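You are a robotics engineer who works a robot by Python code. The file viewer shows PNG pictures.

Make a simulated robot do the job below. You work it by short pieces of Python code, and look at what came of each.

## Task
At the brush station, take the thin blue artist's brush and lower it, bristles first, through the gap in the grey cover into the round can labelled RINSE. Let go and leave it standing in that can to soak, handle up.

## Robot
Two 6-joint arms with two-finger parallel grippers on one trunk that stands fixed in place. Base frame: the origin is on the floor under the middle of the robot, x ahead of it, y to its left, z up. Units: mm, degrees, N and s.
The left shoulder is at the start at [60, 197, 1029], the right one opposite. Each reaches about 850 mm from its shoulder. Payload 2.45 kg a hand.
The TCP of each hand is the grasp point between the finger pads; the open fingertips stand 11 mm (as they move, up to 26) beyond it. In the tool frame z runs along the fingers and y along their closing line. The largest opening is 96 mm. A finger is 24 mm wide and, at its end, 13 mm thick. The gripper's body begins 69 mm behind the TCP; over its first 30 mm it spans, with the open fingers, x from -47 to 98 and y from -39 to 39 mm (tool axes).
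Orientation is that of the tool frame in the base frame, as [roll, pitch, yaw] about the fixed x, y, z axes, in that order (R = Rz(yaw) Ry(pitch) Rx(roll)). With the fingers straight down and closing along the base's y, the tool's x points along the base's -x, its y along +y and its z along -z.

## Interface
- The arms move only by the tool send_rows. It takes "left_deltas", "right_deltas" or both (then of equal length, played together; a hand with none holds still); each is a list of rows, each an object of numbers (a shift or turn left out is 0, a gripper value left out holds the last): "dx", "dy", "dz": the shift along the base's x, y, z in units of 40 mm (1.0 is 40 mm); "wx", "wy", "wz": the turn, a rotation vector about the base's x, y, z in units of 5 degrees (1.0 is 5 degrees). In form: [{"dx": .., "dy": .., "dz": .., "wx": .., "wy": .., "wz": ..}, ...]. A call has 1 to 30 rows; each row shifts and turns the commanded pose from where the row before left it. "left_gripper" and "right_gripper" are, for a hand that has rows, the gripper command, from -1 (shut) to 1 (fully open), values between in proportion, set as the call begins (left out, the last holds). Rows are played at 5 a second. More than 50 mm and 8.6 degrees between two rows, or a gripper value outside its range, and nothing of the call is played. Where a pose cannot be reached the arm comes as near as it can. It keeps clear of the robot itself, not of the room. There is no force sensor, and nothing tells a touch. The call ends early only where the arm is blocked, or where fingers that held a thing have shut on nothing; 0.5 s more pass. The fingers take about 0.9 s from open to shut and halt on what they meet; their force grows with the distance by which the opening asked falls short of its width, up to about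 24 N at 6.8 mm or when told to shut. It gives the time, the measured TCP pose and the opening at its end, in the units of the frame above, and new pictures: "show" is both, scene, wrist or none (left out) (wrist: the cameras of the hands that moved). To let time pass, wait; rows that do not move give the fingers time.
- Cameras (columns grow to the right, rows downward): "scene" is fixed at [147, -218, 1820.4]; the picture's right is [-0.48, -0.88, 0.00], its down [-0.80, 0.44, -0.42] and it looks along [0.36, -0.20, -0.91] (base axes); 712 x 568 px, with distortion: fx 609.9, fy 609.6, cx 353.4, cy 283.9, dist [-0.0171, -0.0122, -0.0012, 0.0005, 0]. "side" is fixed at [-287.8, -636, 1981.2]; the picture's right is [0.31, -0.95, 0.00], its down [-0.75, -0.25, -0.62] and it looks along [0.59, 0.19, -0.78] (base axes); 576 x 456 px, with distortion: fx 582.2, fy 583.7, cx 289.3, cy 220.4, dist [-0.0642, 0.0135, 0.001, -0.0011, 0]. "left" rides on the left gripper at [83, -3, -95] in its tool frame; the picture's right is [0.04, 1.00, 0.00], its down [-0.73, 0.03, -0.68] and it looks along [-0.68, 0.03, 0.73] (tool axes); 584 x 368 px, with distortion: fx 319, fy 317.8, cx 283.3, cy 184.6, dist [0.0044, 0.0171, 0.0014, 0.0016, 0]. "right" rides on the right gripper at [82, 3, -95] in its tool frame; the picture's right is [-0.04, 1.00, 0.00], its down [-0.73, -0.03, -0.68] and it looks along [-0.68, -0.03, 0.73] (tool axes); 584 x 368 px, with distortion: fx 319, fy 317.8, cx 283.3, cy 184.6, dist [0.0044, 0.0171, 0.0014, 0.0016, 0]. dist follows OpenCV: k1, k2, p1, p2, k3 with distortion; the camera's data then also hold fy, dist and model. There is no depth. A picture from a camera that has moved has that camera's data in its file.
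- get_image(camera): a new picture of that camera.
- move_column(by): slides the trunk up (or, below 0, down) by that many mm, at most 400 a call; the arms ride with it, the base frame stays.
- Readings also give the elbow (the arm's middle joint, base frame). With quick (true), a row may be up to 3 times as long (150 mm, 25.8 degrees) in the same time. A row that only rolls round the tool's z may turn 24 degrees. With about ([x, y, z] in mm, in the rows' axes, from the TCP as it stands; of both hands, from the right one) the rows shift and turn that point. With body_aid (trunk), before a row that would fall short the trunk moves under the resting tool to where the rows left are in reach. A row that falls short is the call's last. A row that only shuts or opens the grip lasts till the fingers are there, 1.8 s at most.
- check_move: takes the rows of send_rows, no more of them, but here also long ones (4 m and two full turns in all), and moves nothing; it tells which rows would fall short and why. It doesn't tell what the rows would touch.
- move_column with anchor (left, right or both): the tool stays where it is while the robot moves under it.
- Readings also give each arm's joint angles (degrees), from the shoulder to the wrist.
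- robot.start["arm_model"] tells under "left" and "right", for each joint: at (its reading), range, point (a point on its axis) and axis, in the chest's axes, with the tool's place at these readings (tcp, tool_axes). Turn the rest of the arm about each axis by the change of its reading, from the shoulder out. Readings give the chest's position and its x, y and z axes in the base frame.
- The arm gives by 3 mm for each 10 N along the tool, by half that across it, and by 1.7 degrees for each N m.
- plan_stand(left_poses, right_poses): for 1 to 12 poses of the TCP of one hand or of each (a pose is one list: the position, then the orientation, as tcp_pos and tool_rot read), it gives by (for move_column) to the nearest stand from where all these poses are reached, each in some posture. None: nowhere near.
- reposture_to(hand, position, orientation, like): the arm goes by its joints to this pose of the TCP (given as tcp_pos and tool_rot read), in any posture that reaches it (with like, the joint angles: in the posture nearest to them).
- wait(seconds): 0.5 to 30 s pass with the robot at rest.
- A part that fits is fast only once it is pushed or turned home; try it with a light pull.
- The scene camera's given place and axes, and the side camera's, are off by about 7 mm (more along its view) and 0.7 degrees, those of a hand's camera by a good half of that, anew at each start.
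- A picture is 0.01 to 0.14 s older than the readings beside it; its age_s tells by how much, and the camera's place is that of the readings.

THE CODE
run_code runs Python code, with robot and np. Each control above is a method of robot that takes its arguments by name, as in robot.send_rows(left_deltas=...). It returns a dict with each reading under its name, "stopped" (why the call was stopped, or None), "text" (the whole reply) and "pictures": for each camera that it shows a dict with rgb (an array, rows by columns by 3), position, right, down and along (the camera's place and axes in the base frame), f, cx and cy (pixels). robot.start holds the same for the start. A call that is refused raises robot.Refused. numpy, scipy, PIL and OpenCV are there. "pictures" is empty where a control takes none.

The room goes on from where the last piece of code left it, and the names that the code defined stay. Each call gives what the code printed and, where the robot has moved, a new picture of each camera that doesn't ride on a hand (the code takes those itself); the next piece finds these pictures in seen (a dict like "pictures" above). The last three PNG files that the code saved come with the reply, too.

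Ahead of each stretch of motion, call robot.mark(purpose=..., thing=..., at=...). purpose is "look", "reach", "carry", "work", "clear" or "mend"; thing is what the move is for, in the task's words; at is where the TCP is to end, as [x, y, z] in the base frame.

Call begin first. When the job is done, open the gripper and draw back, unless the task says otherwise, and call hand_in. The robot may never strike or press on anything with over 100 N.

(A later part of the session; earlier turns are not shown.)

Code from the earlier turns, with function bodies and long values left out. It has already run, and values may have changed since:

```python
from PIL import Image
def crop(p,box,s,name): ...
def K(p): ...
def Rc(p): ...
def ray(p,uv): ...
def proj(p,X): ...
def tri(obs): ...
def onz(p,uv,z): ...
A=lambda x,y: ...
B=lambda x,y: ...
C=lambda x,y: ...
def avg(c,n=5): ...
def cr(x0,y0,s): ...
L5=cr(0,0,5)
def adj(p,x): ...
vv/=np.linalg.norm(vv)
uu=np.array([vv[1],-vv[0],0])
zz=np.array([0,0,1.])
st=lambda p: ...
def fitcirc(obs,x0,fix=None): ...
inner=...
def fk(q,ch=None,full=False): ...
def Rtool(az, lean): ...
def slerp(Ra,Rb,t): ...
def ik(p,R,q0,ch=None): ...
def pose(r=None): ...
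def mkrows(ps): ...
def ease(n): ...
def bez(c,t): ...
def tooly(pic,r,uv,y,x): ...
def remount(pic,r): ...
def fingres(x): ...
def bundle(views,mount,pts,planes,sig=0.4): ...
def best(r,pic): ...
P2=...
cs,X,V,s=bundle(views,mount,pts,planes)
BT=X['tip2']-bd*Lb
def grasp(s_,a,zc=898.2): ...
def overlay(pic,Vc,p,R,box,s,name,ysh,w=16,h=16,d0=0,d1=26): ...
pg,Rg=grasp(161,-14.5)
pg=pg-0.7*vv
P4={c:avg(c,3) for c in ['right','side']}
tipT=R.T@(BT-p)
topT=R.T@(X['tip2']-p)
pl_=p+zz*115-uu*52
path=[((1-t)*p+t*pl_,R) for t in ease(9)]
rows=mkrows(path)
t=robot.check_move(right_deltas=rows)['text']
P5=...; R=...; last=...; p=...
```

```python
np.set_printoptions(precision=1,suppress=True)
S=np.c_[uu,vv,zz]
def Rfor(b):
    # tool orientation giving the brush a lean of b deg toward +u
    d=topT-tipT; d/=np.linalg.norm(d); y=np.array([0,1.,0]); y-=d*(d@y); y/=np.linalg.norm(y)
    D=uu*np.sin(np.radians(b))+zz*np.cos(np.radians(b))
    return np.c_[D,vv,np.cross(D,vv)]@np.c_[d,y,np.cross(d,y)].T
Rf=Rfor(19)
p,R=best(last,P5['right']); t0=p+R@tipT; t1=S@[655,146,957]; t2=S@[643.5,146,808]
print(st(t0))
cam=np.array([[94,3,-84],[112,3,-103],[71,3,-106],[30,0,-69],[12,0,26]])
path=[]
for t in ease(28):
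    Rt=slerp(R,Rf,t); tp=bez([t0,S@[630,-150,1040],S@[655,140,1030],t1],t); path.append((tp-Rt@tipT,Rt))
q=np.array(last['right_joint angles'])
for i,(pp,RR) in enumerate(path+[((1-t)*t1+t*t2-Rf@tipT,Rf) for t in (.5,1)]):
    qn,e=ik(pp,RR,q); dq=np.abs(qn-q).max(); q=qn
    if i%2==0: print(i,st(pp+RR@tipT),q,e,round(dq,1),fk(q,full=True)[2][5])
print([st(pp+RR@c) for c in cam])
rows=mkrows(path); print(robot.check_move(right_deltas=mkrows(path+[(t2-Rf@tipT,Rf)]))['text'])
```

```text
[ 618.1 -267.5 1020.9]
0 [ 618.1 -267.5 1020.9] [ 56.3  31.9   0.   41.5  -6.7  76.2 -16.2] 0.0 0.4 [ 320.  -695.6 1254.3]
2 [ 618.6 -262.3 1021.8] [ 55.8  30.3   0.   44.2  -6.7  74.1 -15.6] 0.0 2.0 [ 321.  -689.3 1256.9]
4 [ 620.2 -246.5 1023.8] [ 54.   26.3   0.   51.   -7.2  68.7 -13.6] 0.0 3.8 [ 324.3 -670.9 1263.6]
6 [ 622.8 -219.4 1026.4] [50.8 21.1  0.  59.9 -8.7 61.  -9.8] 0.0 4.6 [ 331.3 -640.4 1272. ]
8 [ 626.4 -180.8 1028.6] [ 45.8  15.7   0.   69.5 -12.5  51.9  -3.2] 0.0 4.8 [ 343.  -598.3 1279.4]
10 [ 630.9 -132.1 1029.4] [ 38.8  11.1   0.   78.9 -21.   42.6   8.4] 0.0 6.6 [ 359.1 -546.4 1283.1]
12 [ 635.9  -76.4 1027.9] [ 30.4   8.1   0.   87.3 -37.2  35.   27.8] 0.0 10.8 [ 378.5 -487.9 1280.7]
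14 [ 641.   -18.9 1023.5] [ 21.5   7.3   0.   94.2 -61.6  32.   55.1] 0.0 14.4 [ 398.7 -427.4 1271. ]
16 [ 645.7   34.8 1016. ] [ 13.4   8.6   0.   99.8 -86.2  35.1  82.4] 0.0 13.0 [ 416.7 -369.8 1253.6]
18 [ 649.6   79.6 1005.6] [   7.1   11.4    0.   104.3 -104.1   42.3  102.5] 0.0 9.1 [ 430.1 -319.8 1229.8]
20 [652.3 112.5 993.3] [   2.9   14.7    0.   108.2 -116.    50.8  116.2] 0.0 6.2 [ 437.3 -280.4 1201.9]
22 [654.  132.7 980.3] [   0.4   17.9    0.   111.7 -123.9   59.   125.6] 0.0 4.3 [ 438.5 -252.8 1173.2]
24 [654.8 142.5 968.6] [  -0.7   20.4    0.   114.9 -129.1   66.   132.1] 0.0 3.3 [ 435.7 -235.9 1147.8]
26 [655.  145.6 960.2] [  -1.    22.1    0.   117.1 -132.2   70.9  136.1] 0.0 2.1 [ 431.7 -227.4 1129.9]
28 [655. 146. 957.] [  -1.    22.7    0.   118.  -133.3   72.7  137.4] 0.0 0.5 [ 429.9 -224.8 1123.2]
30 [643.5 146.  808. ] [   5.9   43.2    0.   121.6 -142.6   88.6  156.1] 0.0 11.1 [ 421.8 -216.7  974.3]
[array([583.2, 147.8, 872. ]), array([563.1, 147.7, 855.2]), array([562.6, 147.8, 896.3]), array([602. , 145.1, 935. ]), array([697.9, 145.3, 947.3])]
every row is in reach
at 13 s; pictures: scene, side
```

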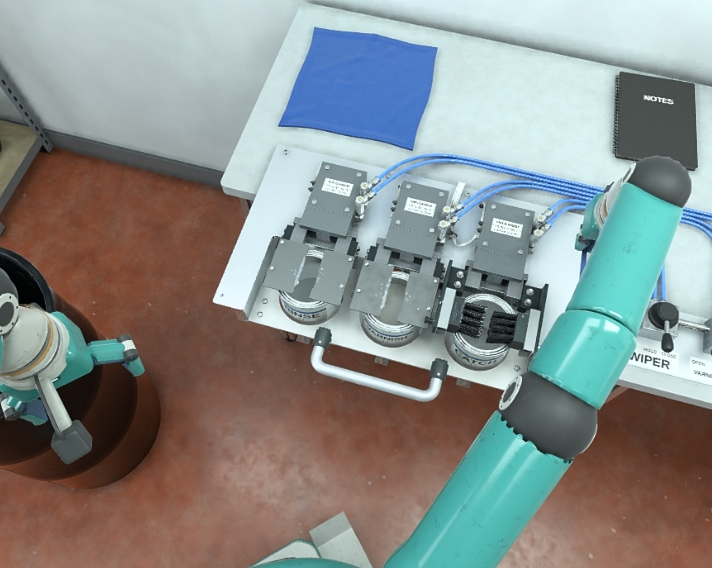

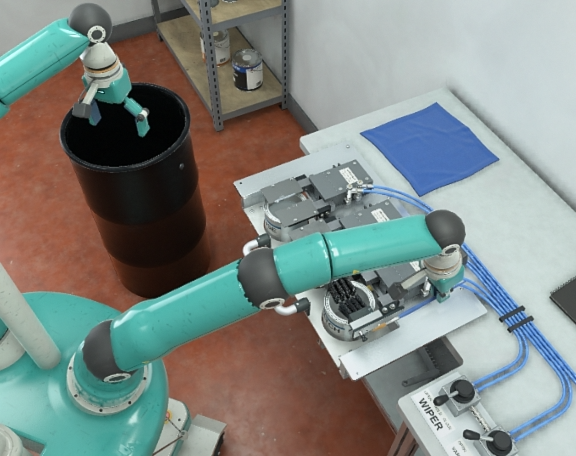

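```python
robot.mark(purpose='carry',thing="thin blue artist's brush",at=[float(x) for x in t2-Rf@tipT])
last=robot.send_rows(right_deltas=rows); print(last['text'])
P6={c:avg(c,3) for c in ['right','scene','side','left']}; r6=last
p,R=best(last,P6['right']); print(st(p),st(p+R@tipT))
for c in ['scene','side','left']: print(c,proj(V[c],[p+R@tipT,p+R@topT]))
crop(P6['left'],(0,0,190,220),5,'a.png')
crop(P6['scene'],(250,190,400,340),7,'b.png')
crop(P6['side'],(230,130,370,260),8,'c.png')
```

```text
t: 18.7
left_tcp_pos: [435.9, -47.3, 1203.1]
left_tool_rot: [180.0, 0.0, -180.0]
left_grip_width: 96.0
left_joint angles: [-44.2, 40.1, 0.0, 45.7, -14.9, 107.8, 41.4]
left_elbow: [234.0, 114.0, 1305.6]
right_tcp_pos: [586.8, -380.0, 1112.2]
right_tool_rot: [-173.8, 86.5, 141.2]
right_grip_width: 6.5
right_joint angles: [-1.2, 22.2, 0.0, 118.1, -133.0, 72.6, 136.9]
right_elbow: [218.6, -295.0, 1306.8]
right joints allow a turn about the tool's z of: [30.0, -310.0]
trunk travel left (down, up): [-504.0, 86.0]
chest position: [0.3, -0.4, 1028.4]
chest axes: [[1.0, 0.0, -0.0005], [0.0, 1.0, 0.0], [0.0005, 0.0, 1.0]]
[ 683.4  146.2 1111.1] [654.1 146.6 958.3]
scene [[306.6 264.8]
 [311.7 146.2]]
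side [[287.2 193.4]
 [318.5 114.2]]
left [[  11.6  108.5]
 [-221.   306.3]]
at 19 s; pictures: scene, side, a.png, b.png, c.png
```

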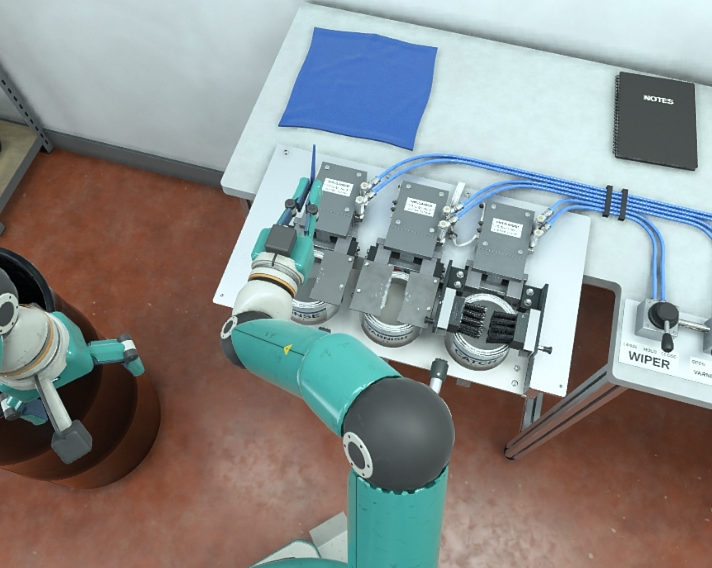

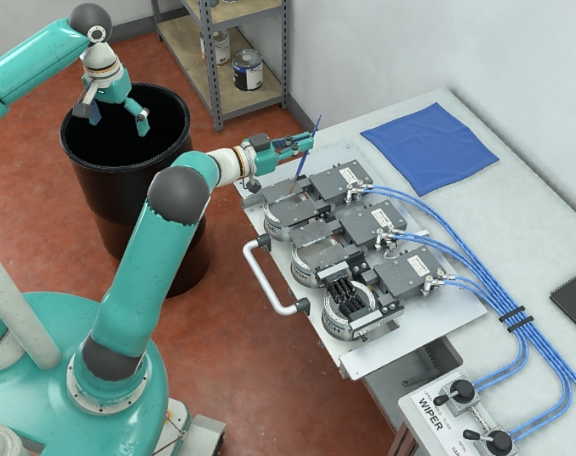

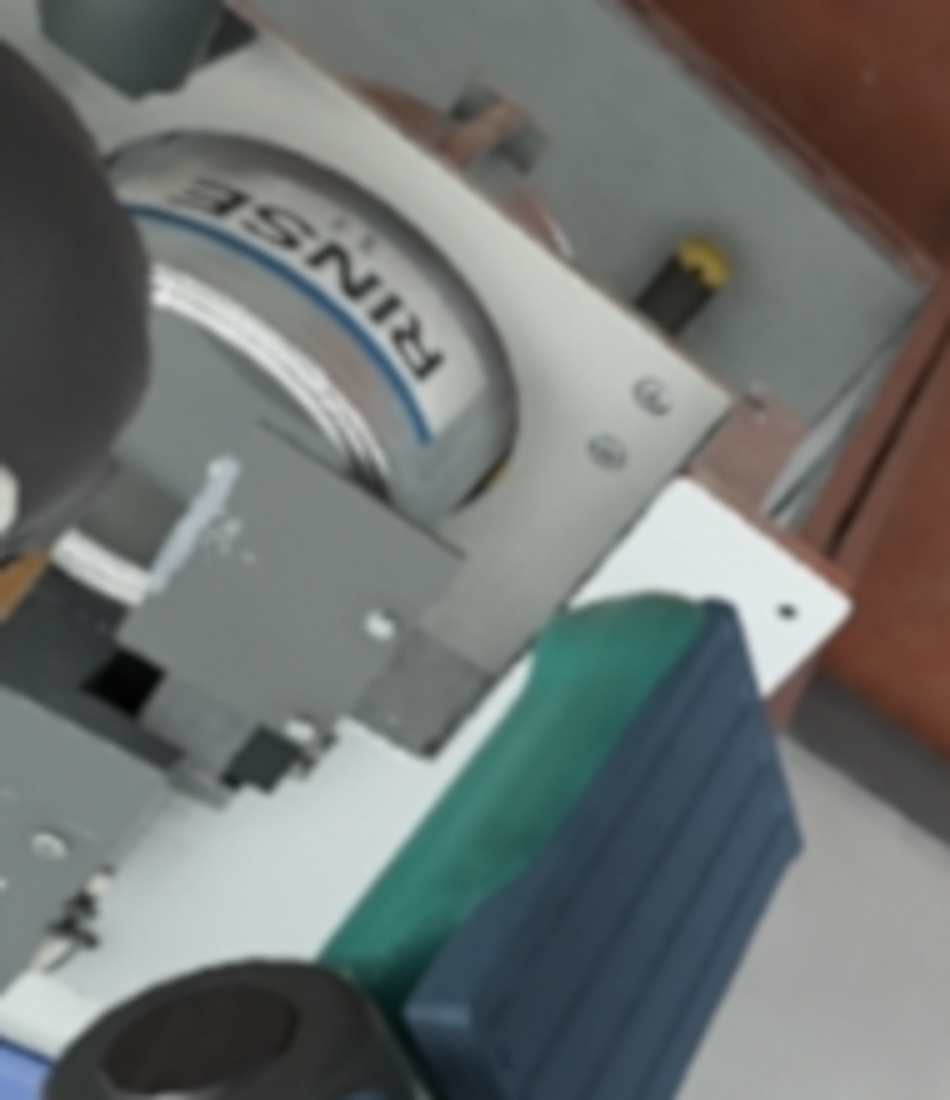

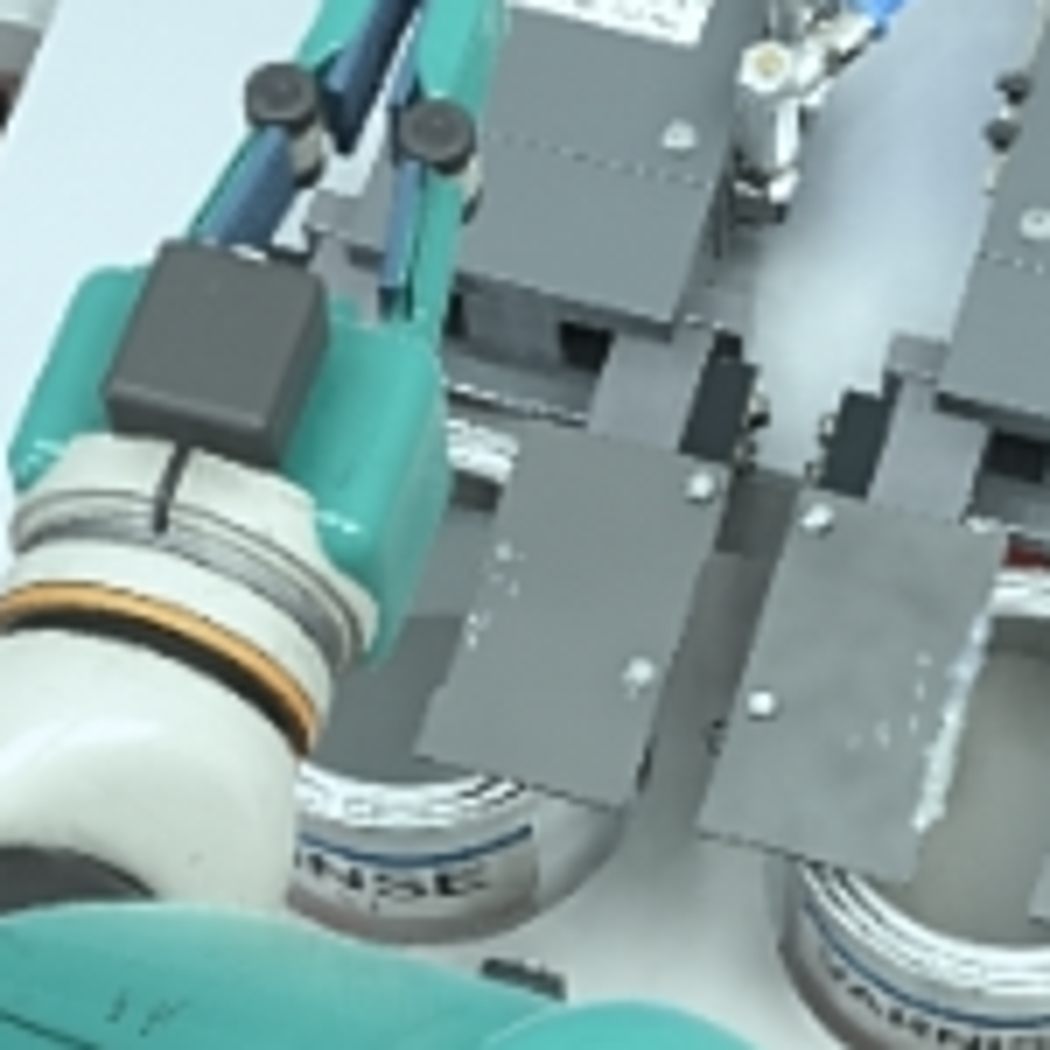

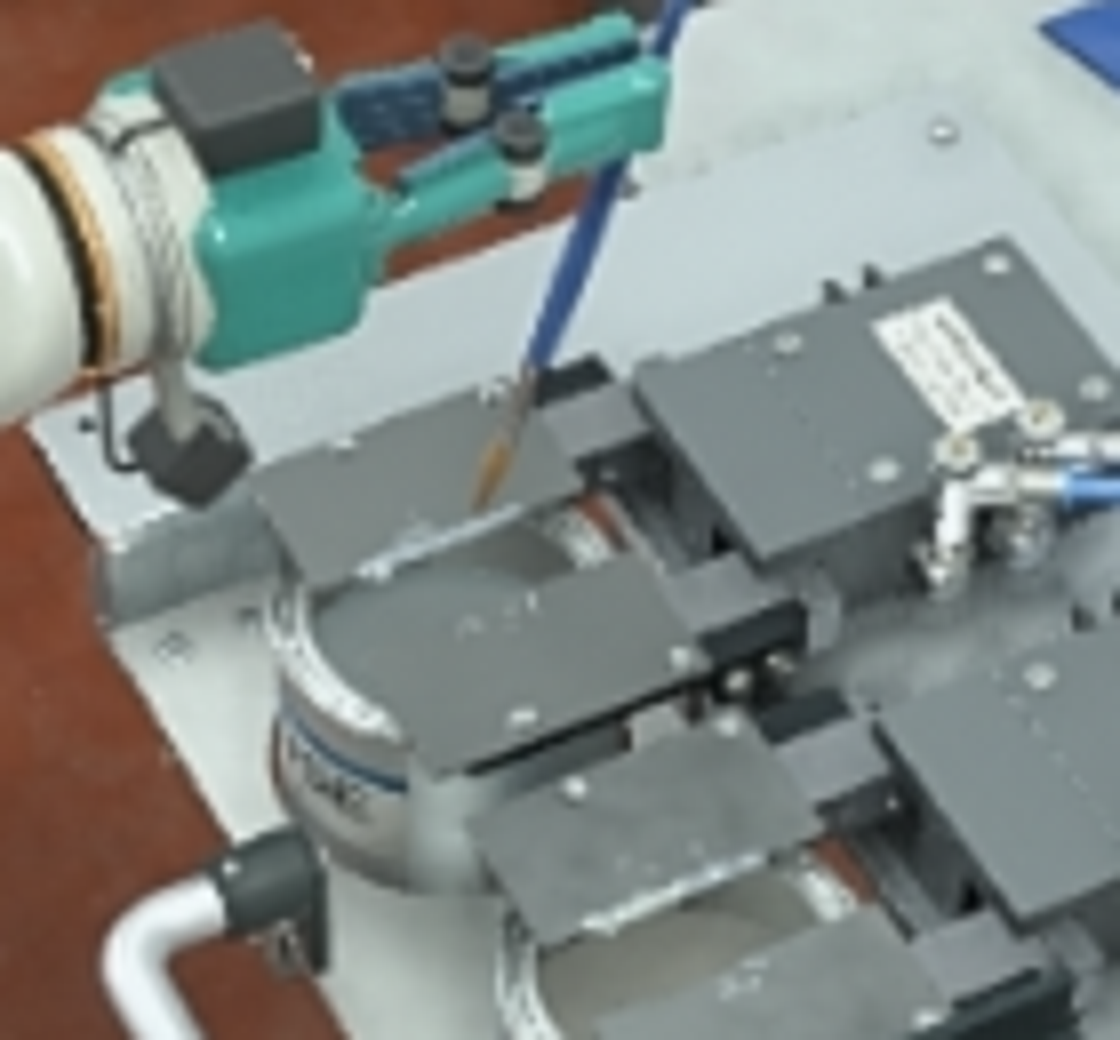

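```python
D8b=cr(230,130,8)
tp=tri([(V['side'],D8b(476,512)),(V['left'],L5(54,549))]); print('tip',st(tp[0]),tp[1])
top=tri([(V['side'],(321,114.3)),(V['scene'],(314.6,145))]); print('top',st(top[0]),top[1],'pred',st(p+R@topT),np.linalg.norm(top[0]-tp[0]))
inner2=inner+[('side',D8b(*q)) for q in [(308,620),(322,660),(355,692),(385,710),(535,515),(560,540),(578,562)]]
c=fitcirc(inner2,[555,-355,925,45]); print(c,st(c[0][:3]))
for o in inner2: print(o[0],st(onz(V[o[0]],o[1],c[0][2]))[:2],end='; ')
a=Image.fromarray(P6['scene']['rgb']).crop((295,130,335,190)).resize((400,600),Image.BICUBIC); b=Image.fromarray(P6['side']['rgb']).crop((295,100,335,160)).resize((400,600),Image.BICUBIC)
Image.fromarray(np.hstack([a,b])).save('a.png')
crop(P6['right'],(0,0,584,368),2,'b.png')
overlay(P6['side'],V['side'],p,R,(220,130,330,230),9,'c.png',3)
```

```text
tip [658.5 145.6 956.5] [0.0, 0.0]
top [ 730.7  144.1 1168.9] [0.6, 0.6] pred [ 726.8  146.9 1169.1] 224.4329062062409
(array([ 560.5, -355.7,  921.8,   41.2]), array([ 2.2,  0.6,  0.1,  0.1,  1.4,  0.4, -0.5, -0.3, -0.9, -0.1, -0.3,
       -0.8, -2. , -1.7, -2.4, -1.1, -2.3, -1.9, -0.3, -0.2,  0.5,  0.4,
       -0.5,  0.5,  1.1,  2.4,  2.8,  1.2,  1.5])) [647.9 144.8 921.8]
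scene [611.8 169. ]; scene [607.2 154.7]; scene [606.6 141.8]; scene [609.3 130. ]; scene [614.1 118.8]; scene [686.9 159.2]; scene [688.6 146.6]; scene [687.7 135.4]; right [616.2 119.7]; right [608.6 132.3]; right [606.9 146. ]; right [610.5 160.3]; right [687.  141.7]; right [686.7 152.1]; right [683.6 160. ]; left [617.4 118.7]; left [610.8 133. ]; left [608.9 149.7]; left [614.  167.9]; left [687.  132.3]; left [689.6 144.4]; left [688.1 155.6]; side [609.1 157.4]; side [606.2 141.8]; side [609.6 126.7]; side [614.4 116.8]; side [687.6 163.7]; side [689.7 151.6]; side [690.5 141.5];
at 19 s; pictures: a.png, b.png, c.png
```

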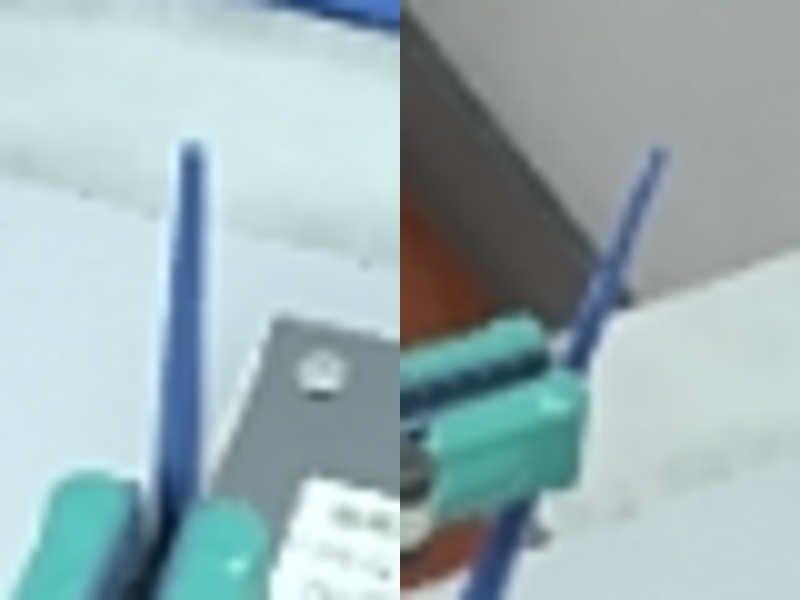

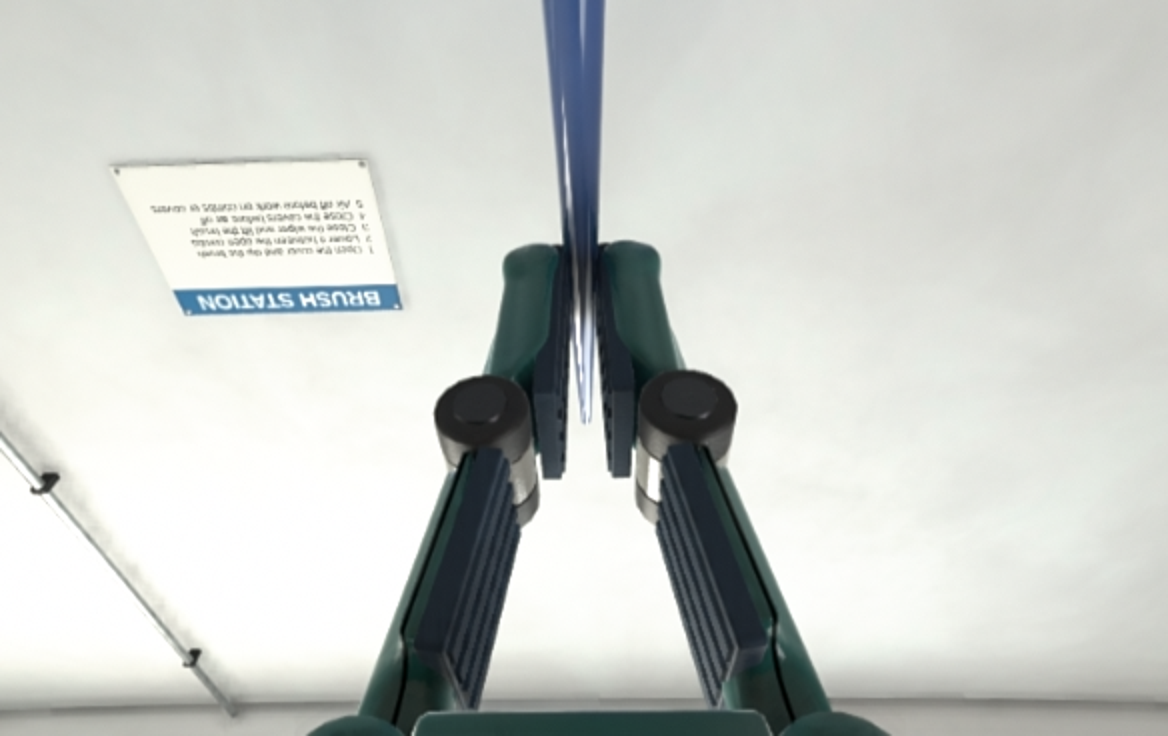

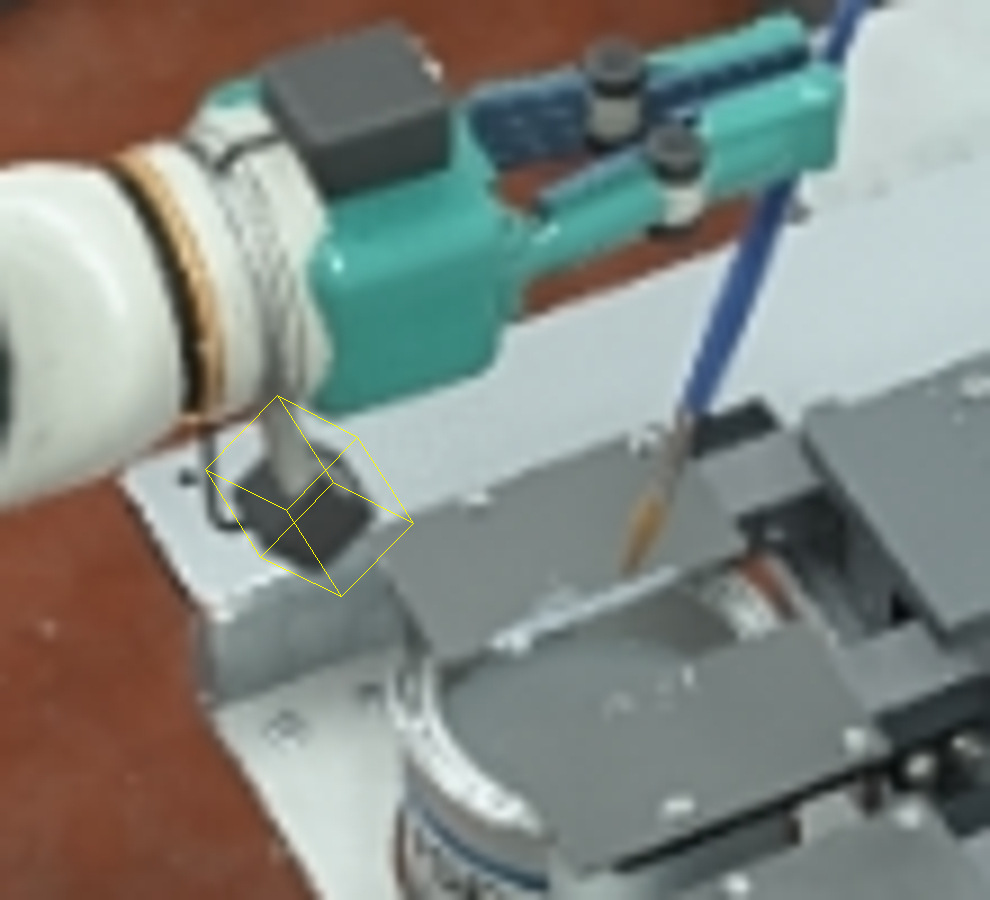

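```python
dlt=S@[-13.5,1.0,-146.5]; p6=p.copy()
rows=mkrows([(p+t*dlt,R) for t in ease(14)])
robot.mark(purpose='carry',thing="thin blue artist's brush",at=[float(x) for x in p+dlt])
last=robot.send_rows(right_deltas=rows); print(last['text'])
P7={c:avg(c,3) for c in ['right','scene','side','left']}; r7=last
p,R=best(last,P7['right']); print(st(p),st(p+R@tipT))
crop(P7['left'],(0,0,190,220),5,'a.png')
crop(P7['right'],(0,0,584,368),2,'b.png')
crop(P7['side'],(210,130,350,260),8,'c.png')
```

```text
t: 21.9
left_tcp_pos: [435.9, -47.3, 1203.1]
left_tool_rot: [180.0, 0.0, -180.0]
left_grip_width: 96.0
left_joint angles: [-44.2, 40.1, 0.0, 45.7, -14.9, 107.8, 41.4]
left_elbow: [234.0, 114.0, 1305.6]
right_tcp_pos: [576.5, -371.4, 962.8]
right_tool_rot: [-173.7, 86.6, 141.3]
right_grip_width: 6.5
right_joint angles: [5.4, 42.2, 0.0, 122.3, -142.1, 88.5, 155.7]
right_elbow: [311.5, -293.2, 1235.1]
right joints allow a turn about the tool's z of: [10.0, -320.0]
trunk travel left (down, up): [-504.0, 86.0]
chest position: [0.3, -0.4, 1028.4]
chest axes: [[1.0, 0.0, -0.0006], [0.0, 1.0, 0.0], [0.0006, 0.0, 1.0]]
[670.5 145.8 963. ] [641.5 146.3 810.1]
at 22 s; pictures: scene, side, a.png, b.png, c.png
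```

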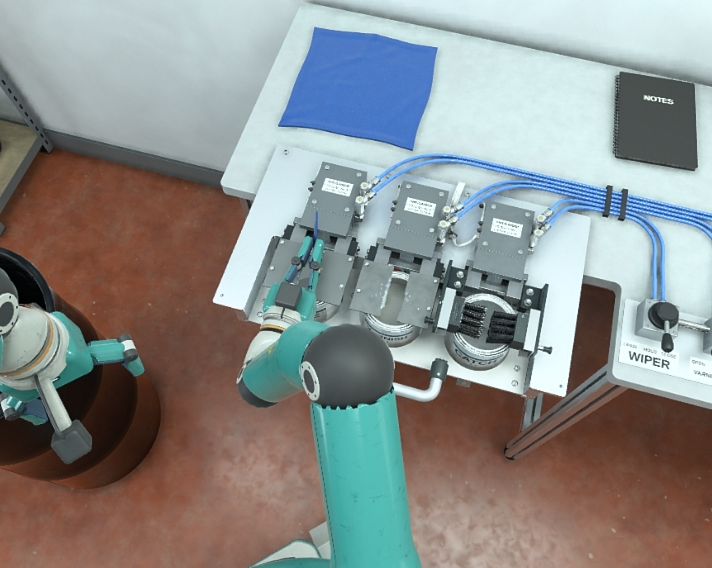

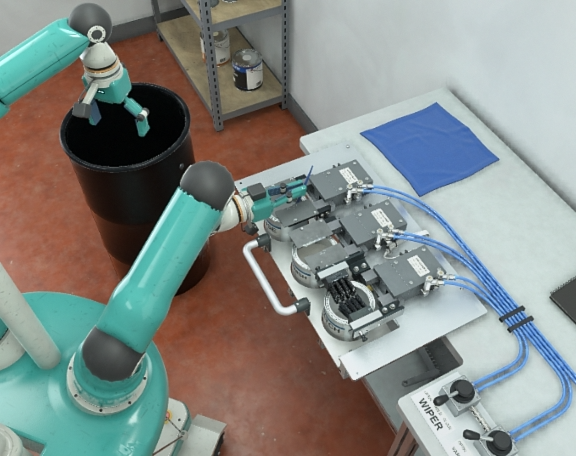

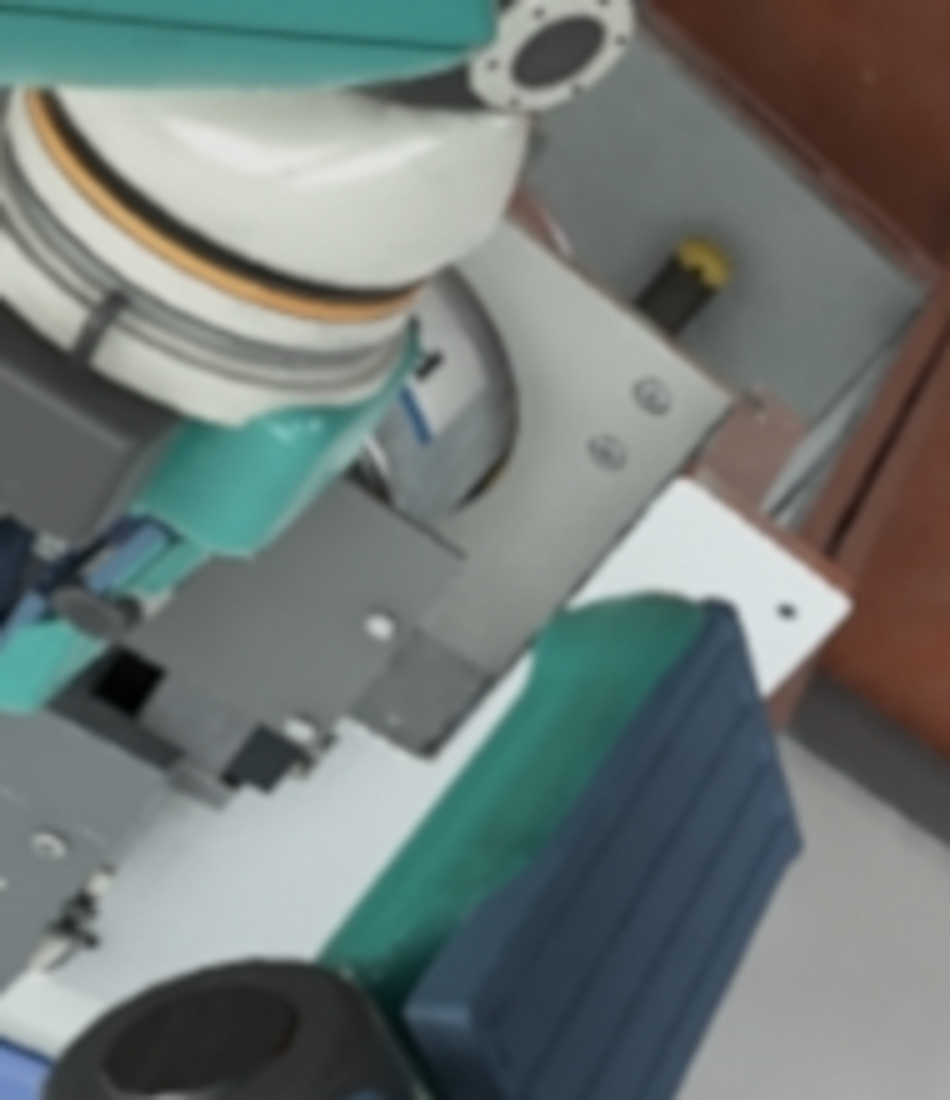

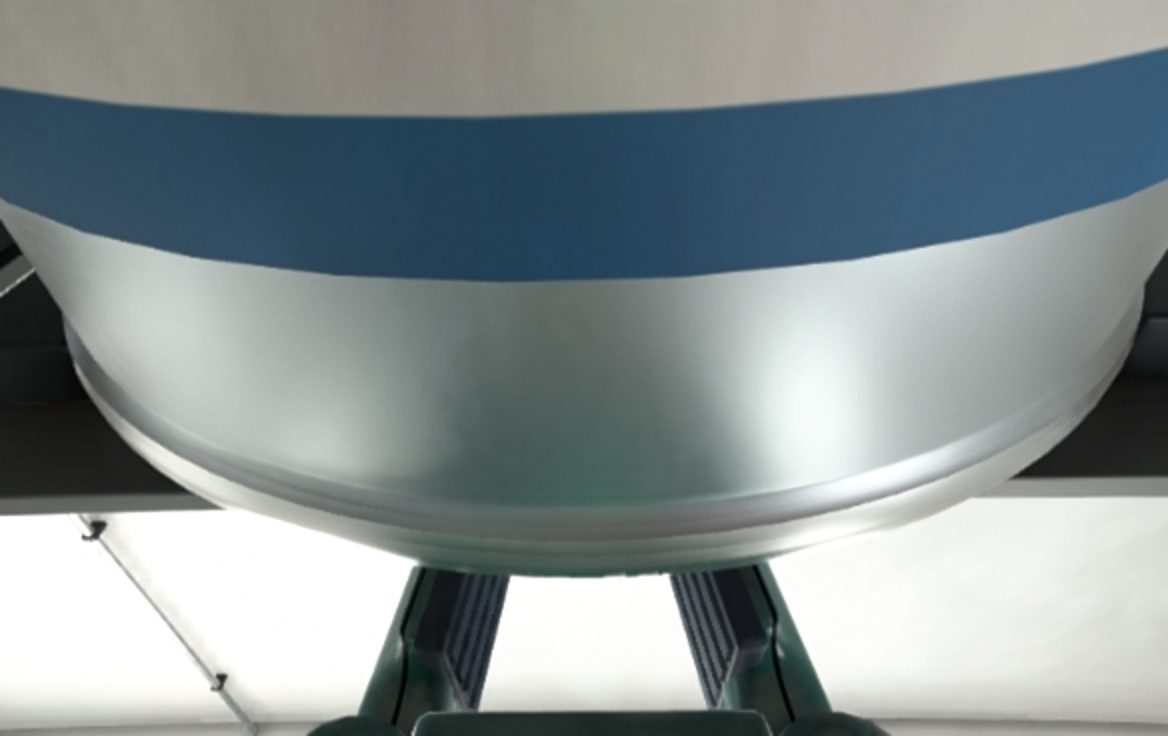

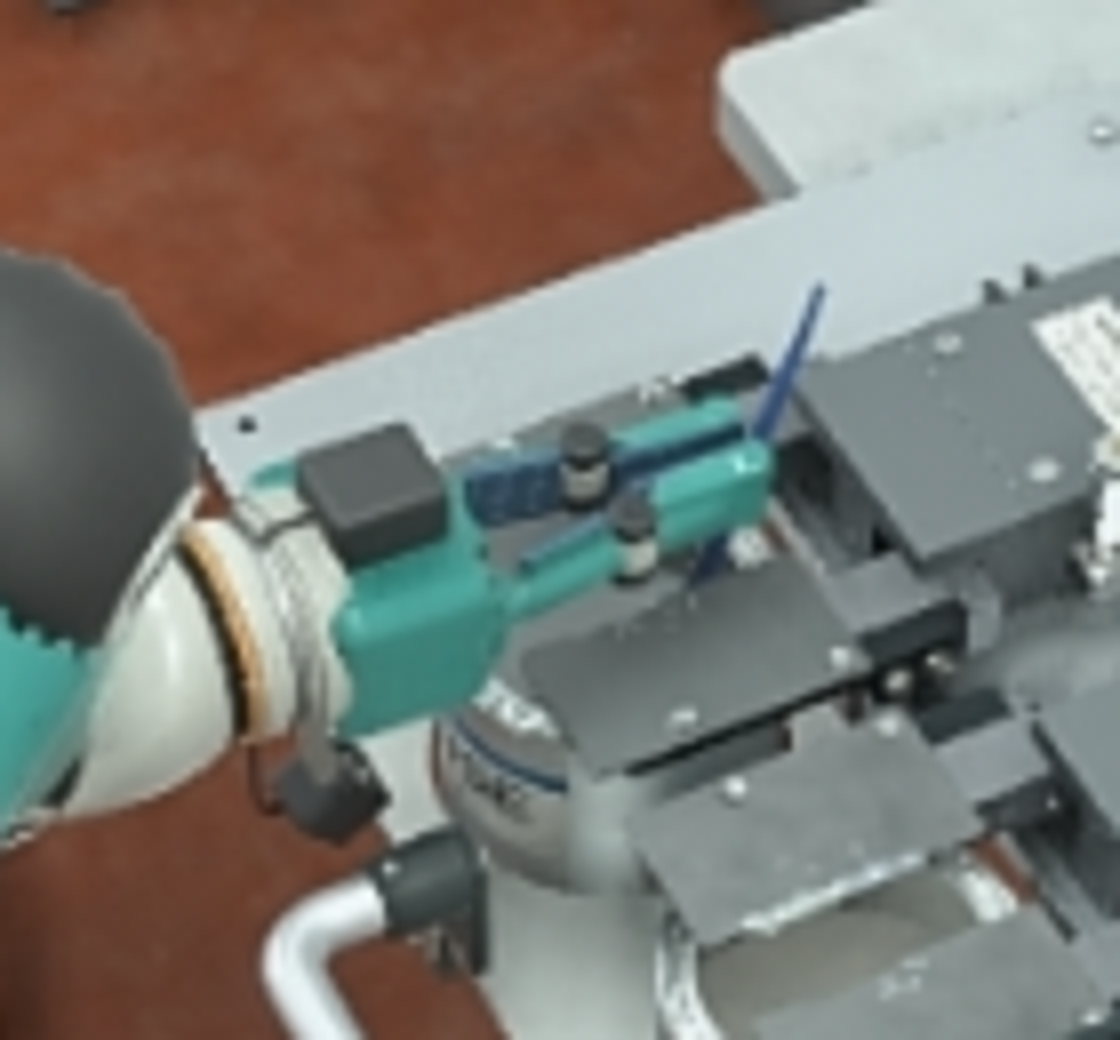

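```python
pback=p+S@[-75,0,85]
robot.mark(purpose='clear',thing="thin blue artist's brush",at=[float(x) for x in pback])
last=robot.send_rows(right_deltas=[{},{}],right_gripper=-0.2); print(last['right_grip_width'],last['stopped'])
P8={c:avg(c,3) for c in ['scene','side']}
crop(P8['scene'],(250,190,400,340),7,'b.png')
crop(P8['side'],(210,130,350,260),8,'c.png')
```

```text
37.7 None
at 23 s; pictures: scene, side, b.png, c.png
```

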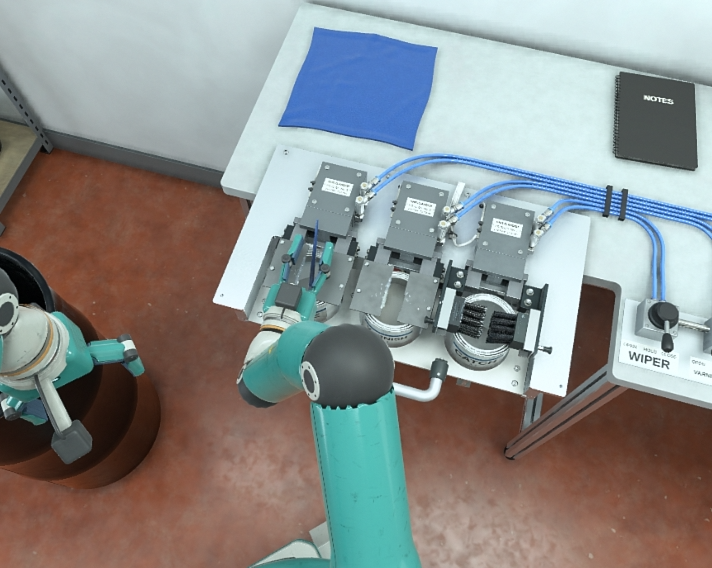

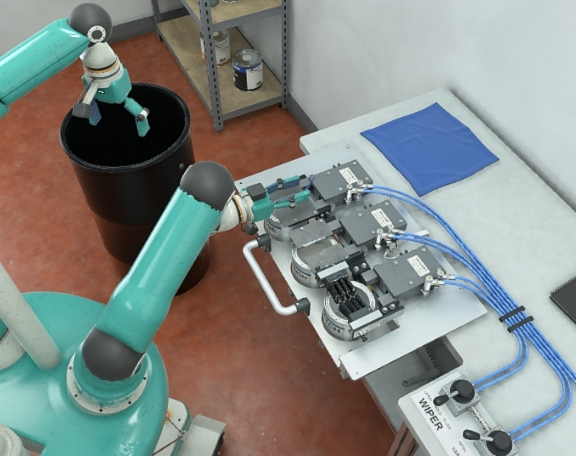

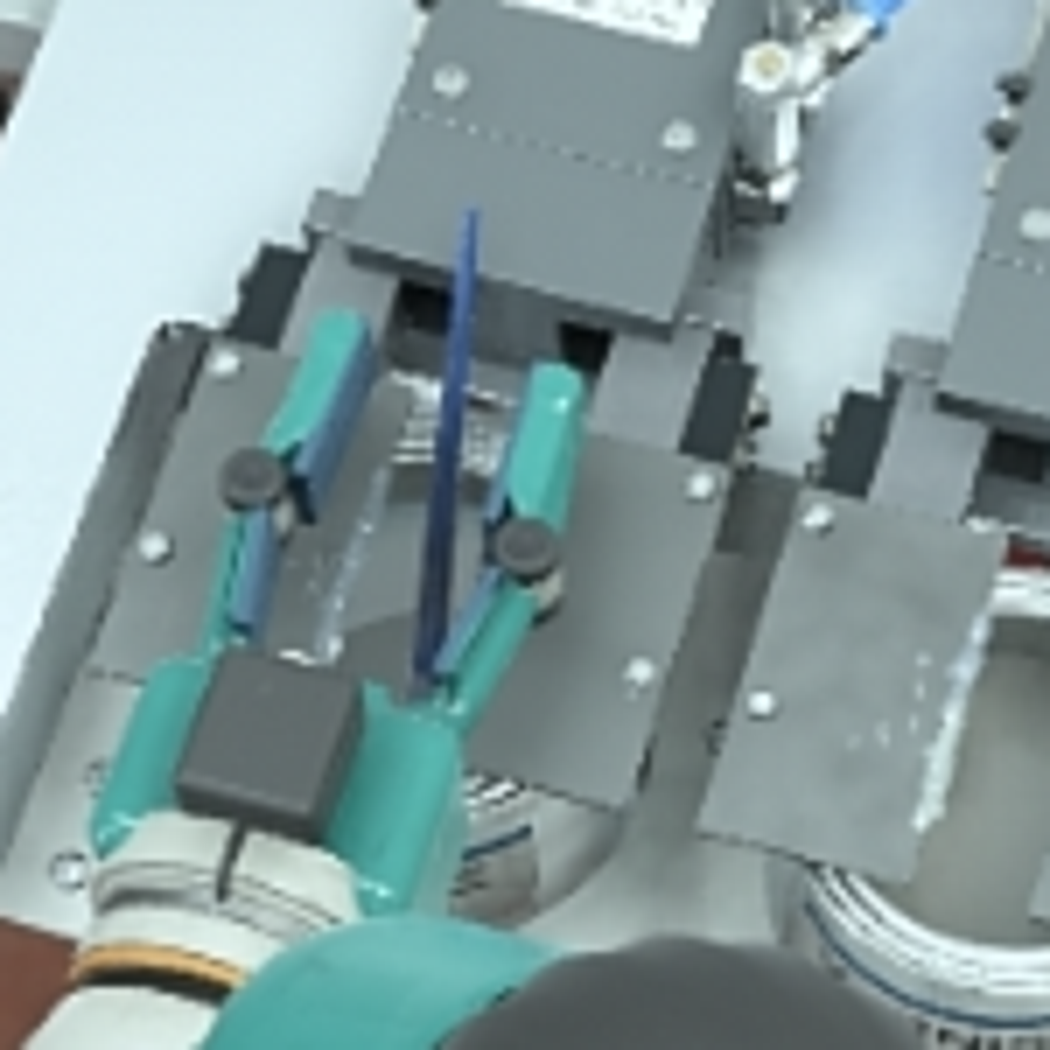

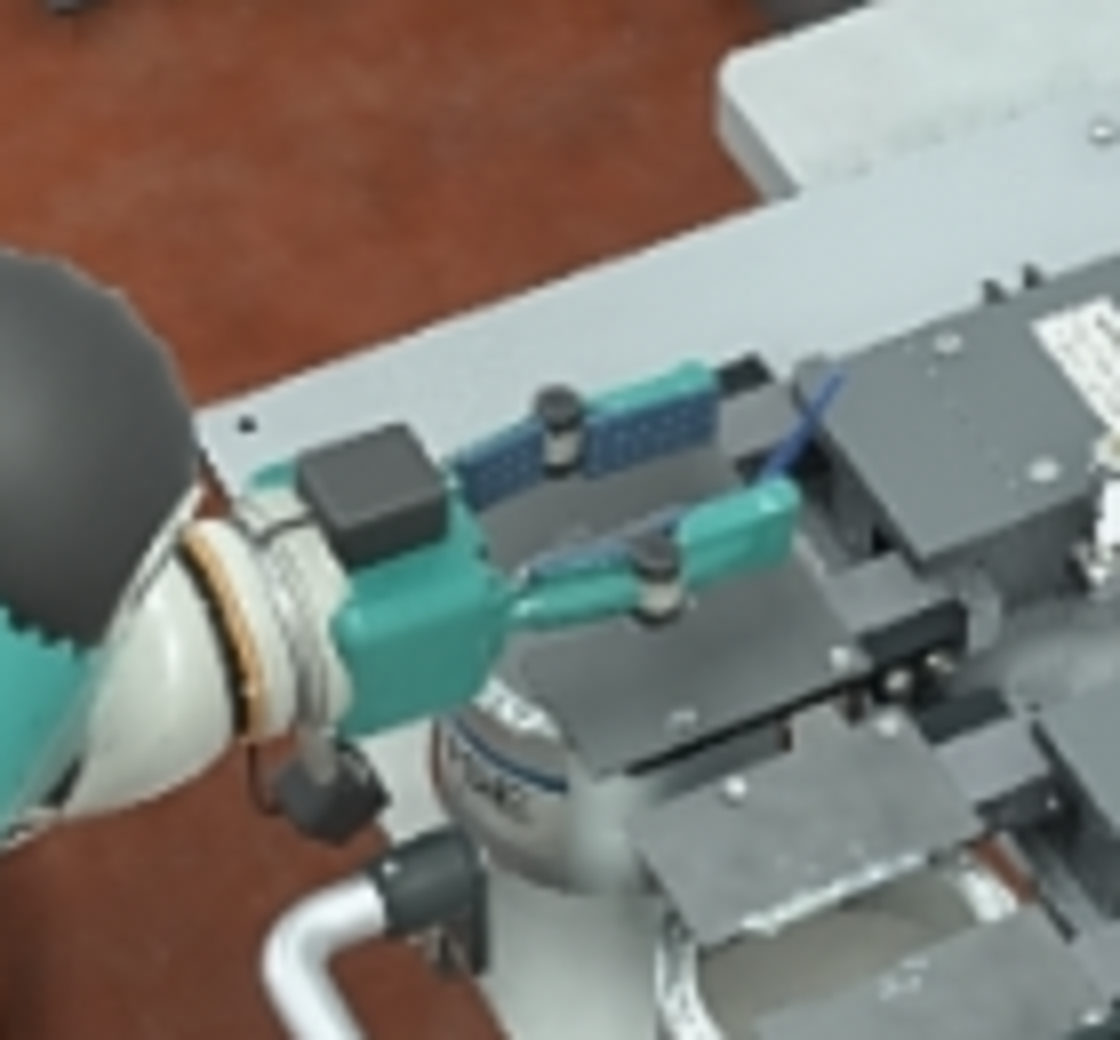

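```python
rows=mkrows([((1-t)*p+t*pback,R) for t in ease(8)])
t=robot.check_move(right_deltas=rows)['text']; print(t)
if 'every row' in t:
    last=robot.send_rows(right_deltas=rows,right_gripper=1); print(last['text'])
    P9={c:avg(c,3) for c in ['right','scene','side','left']}
    crop(P9['left'],(0,0,190,220),5,'a.png')
    crop(P9['scene'],(250,190,400,340),7,'b.png')
    crop(P9['side'],(210,130,350,260),8,'c.png')
```

```text
every row is in reach
t: 24.8
left_tcp_pos: [435.8, -47.3, 1203.1]
left_tool_rot: [180.0, 0.0, -180.0]
left_grip_width: 96.0
left_joint angles: [-44.2, 40.1, 0.0, 45.7, -14.9, 107.8, 41.4]
left_elbow: [234.0, 114.0, 1305.6]
right_tcp_pos: [523.0, -318.6, 1050.0]
right_tool_rot: [-173.9, 86.9, 141.3]
right_grip_width: 96.1
right_joint angles: [-8.2, 27.8, 0.0, 134.0, -129.1, 89.5, 151.1]
right_elbow: [243.4, -270.9, 1300.0]
right joints allow a turn about the tool's z of: [20.0, -320.0]
trunk travel left (down, up): [-504.0, 86.0]
chest position: [0.2, -0.3, 1028.4]
chest axes: [[1.0, 0.0, -0.0005], [0.0, 1.0, 0.0], [0.0005, 0.0, 1.0]]
at 25 s; pictures: scene, side, a.png, b.png, c.png
```

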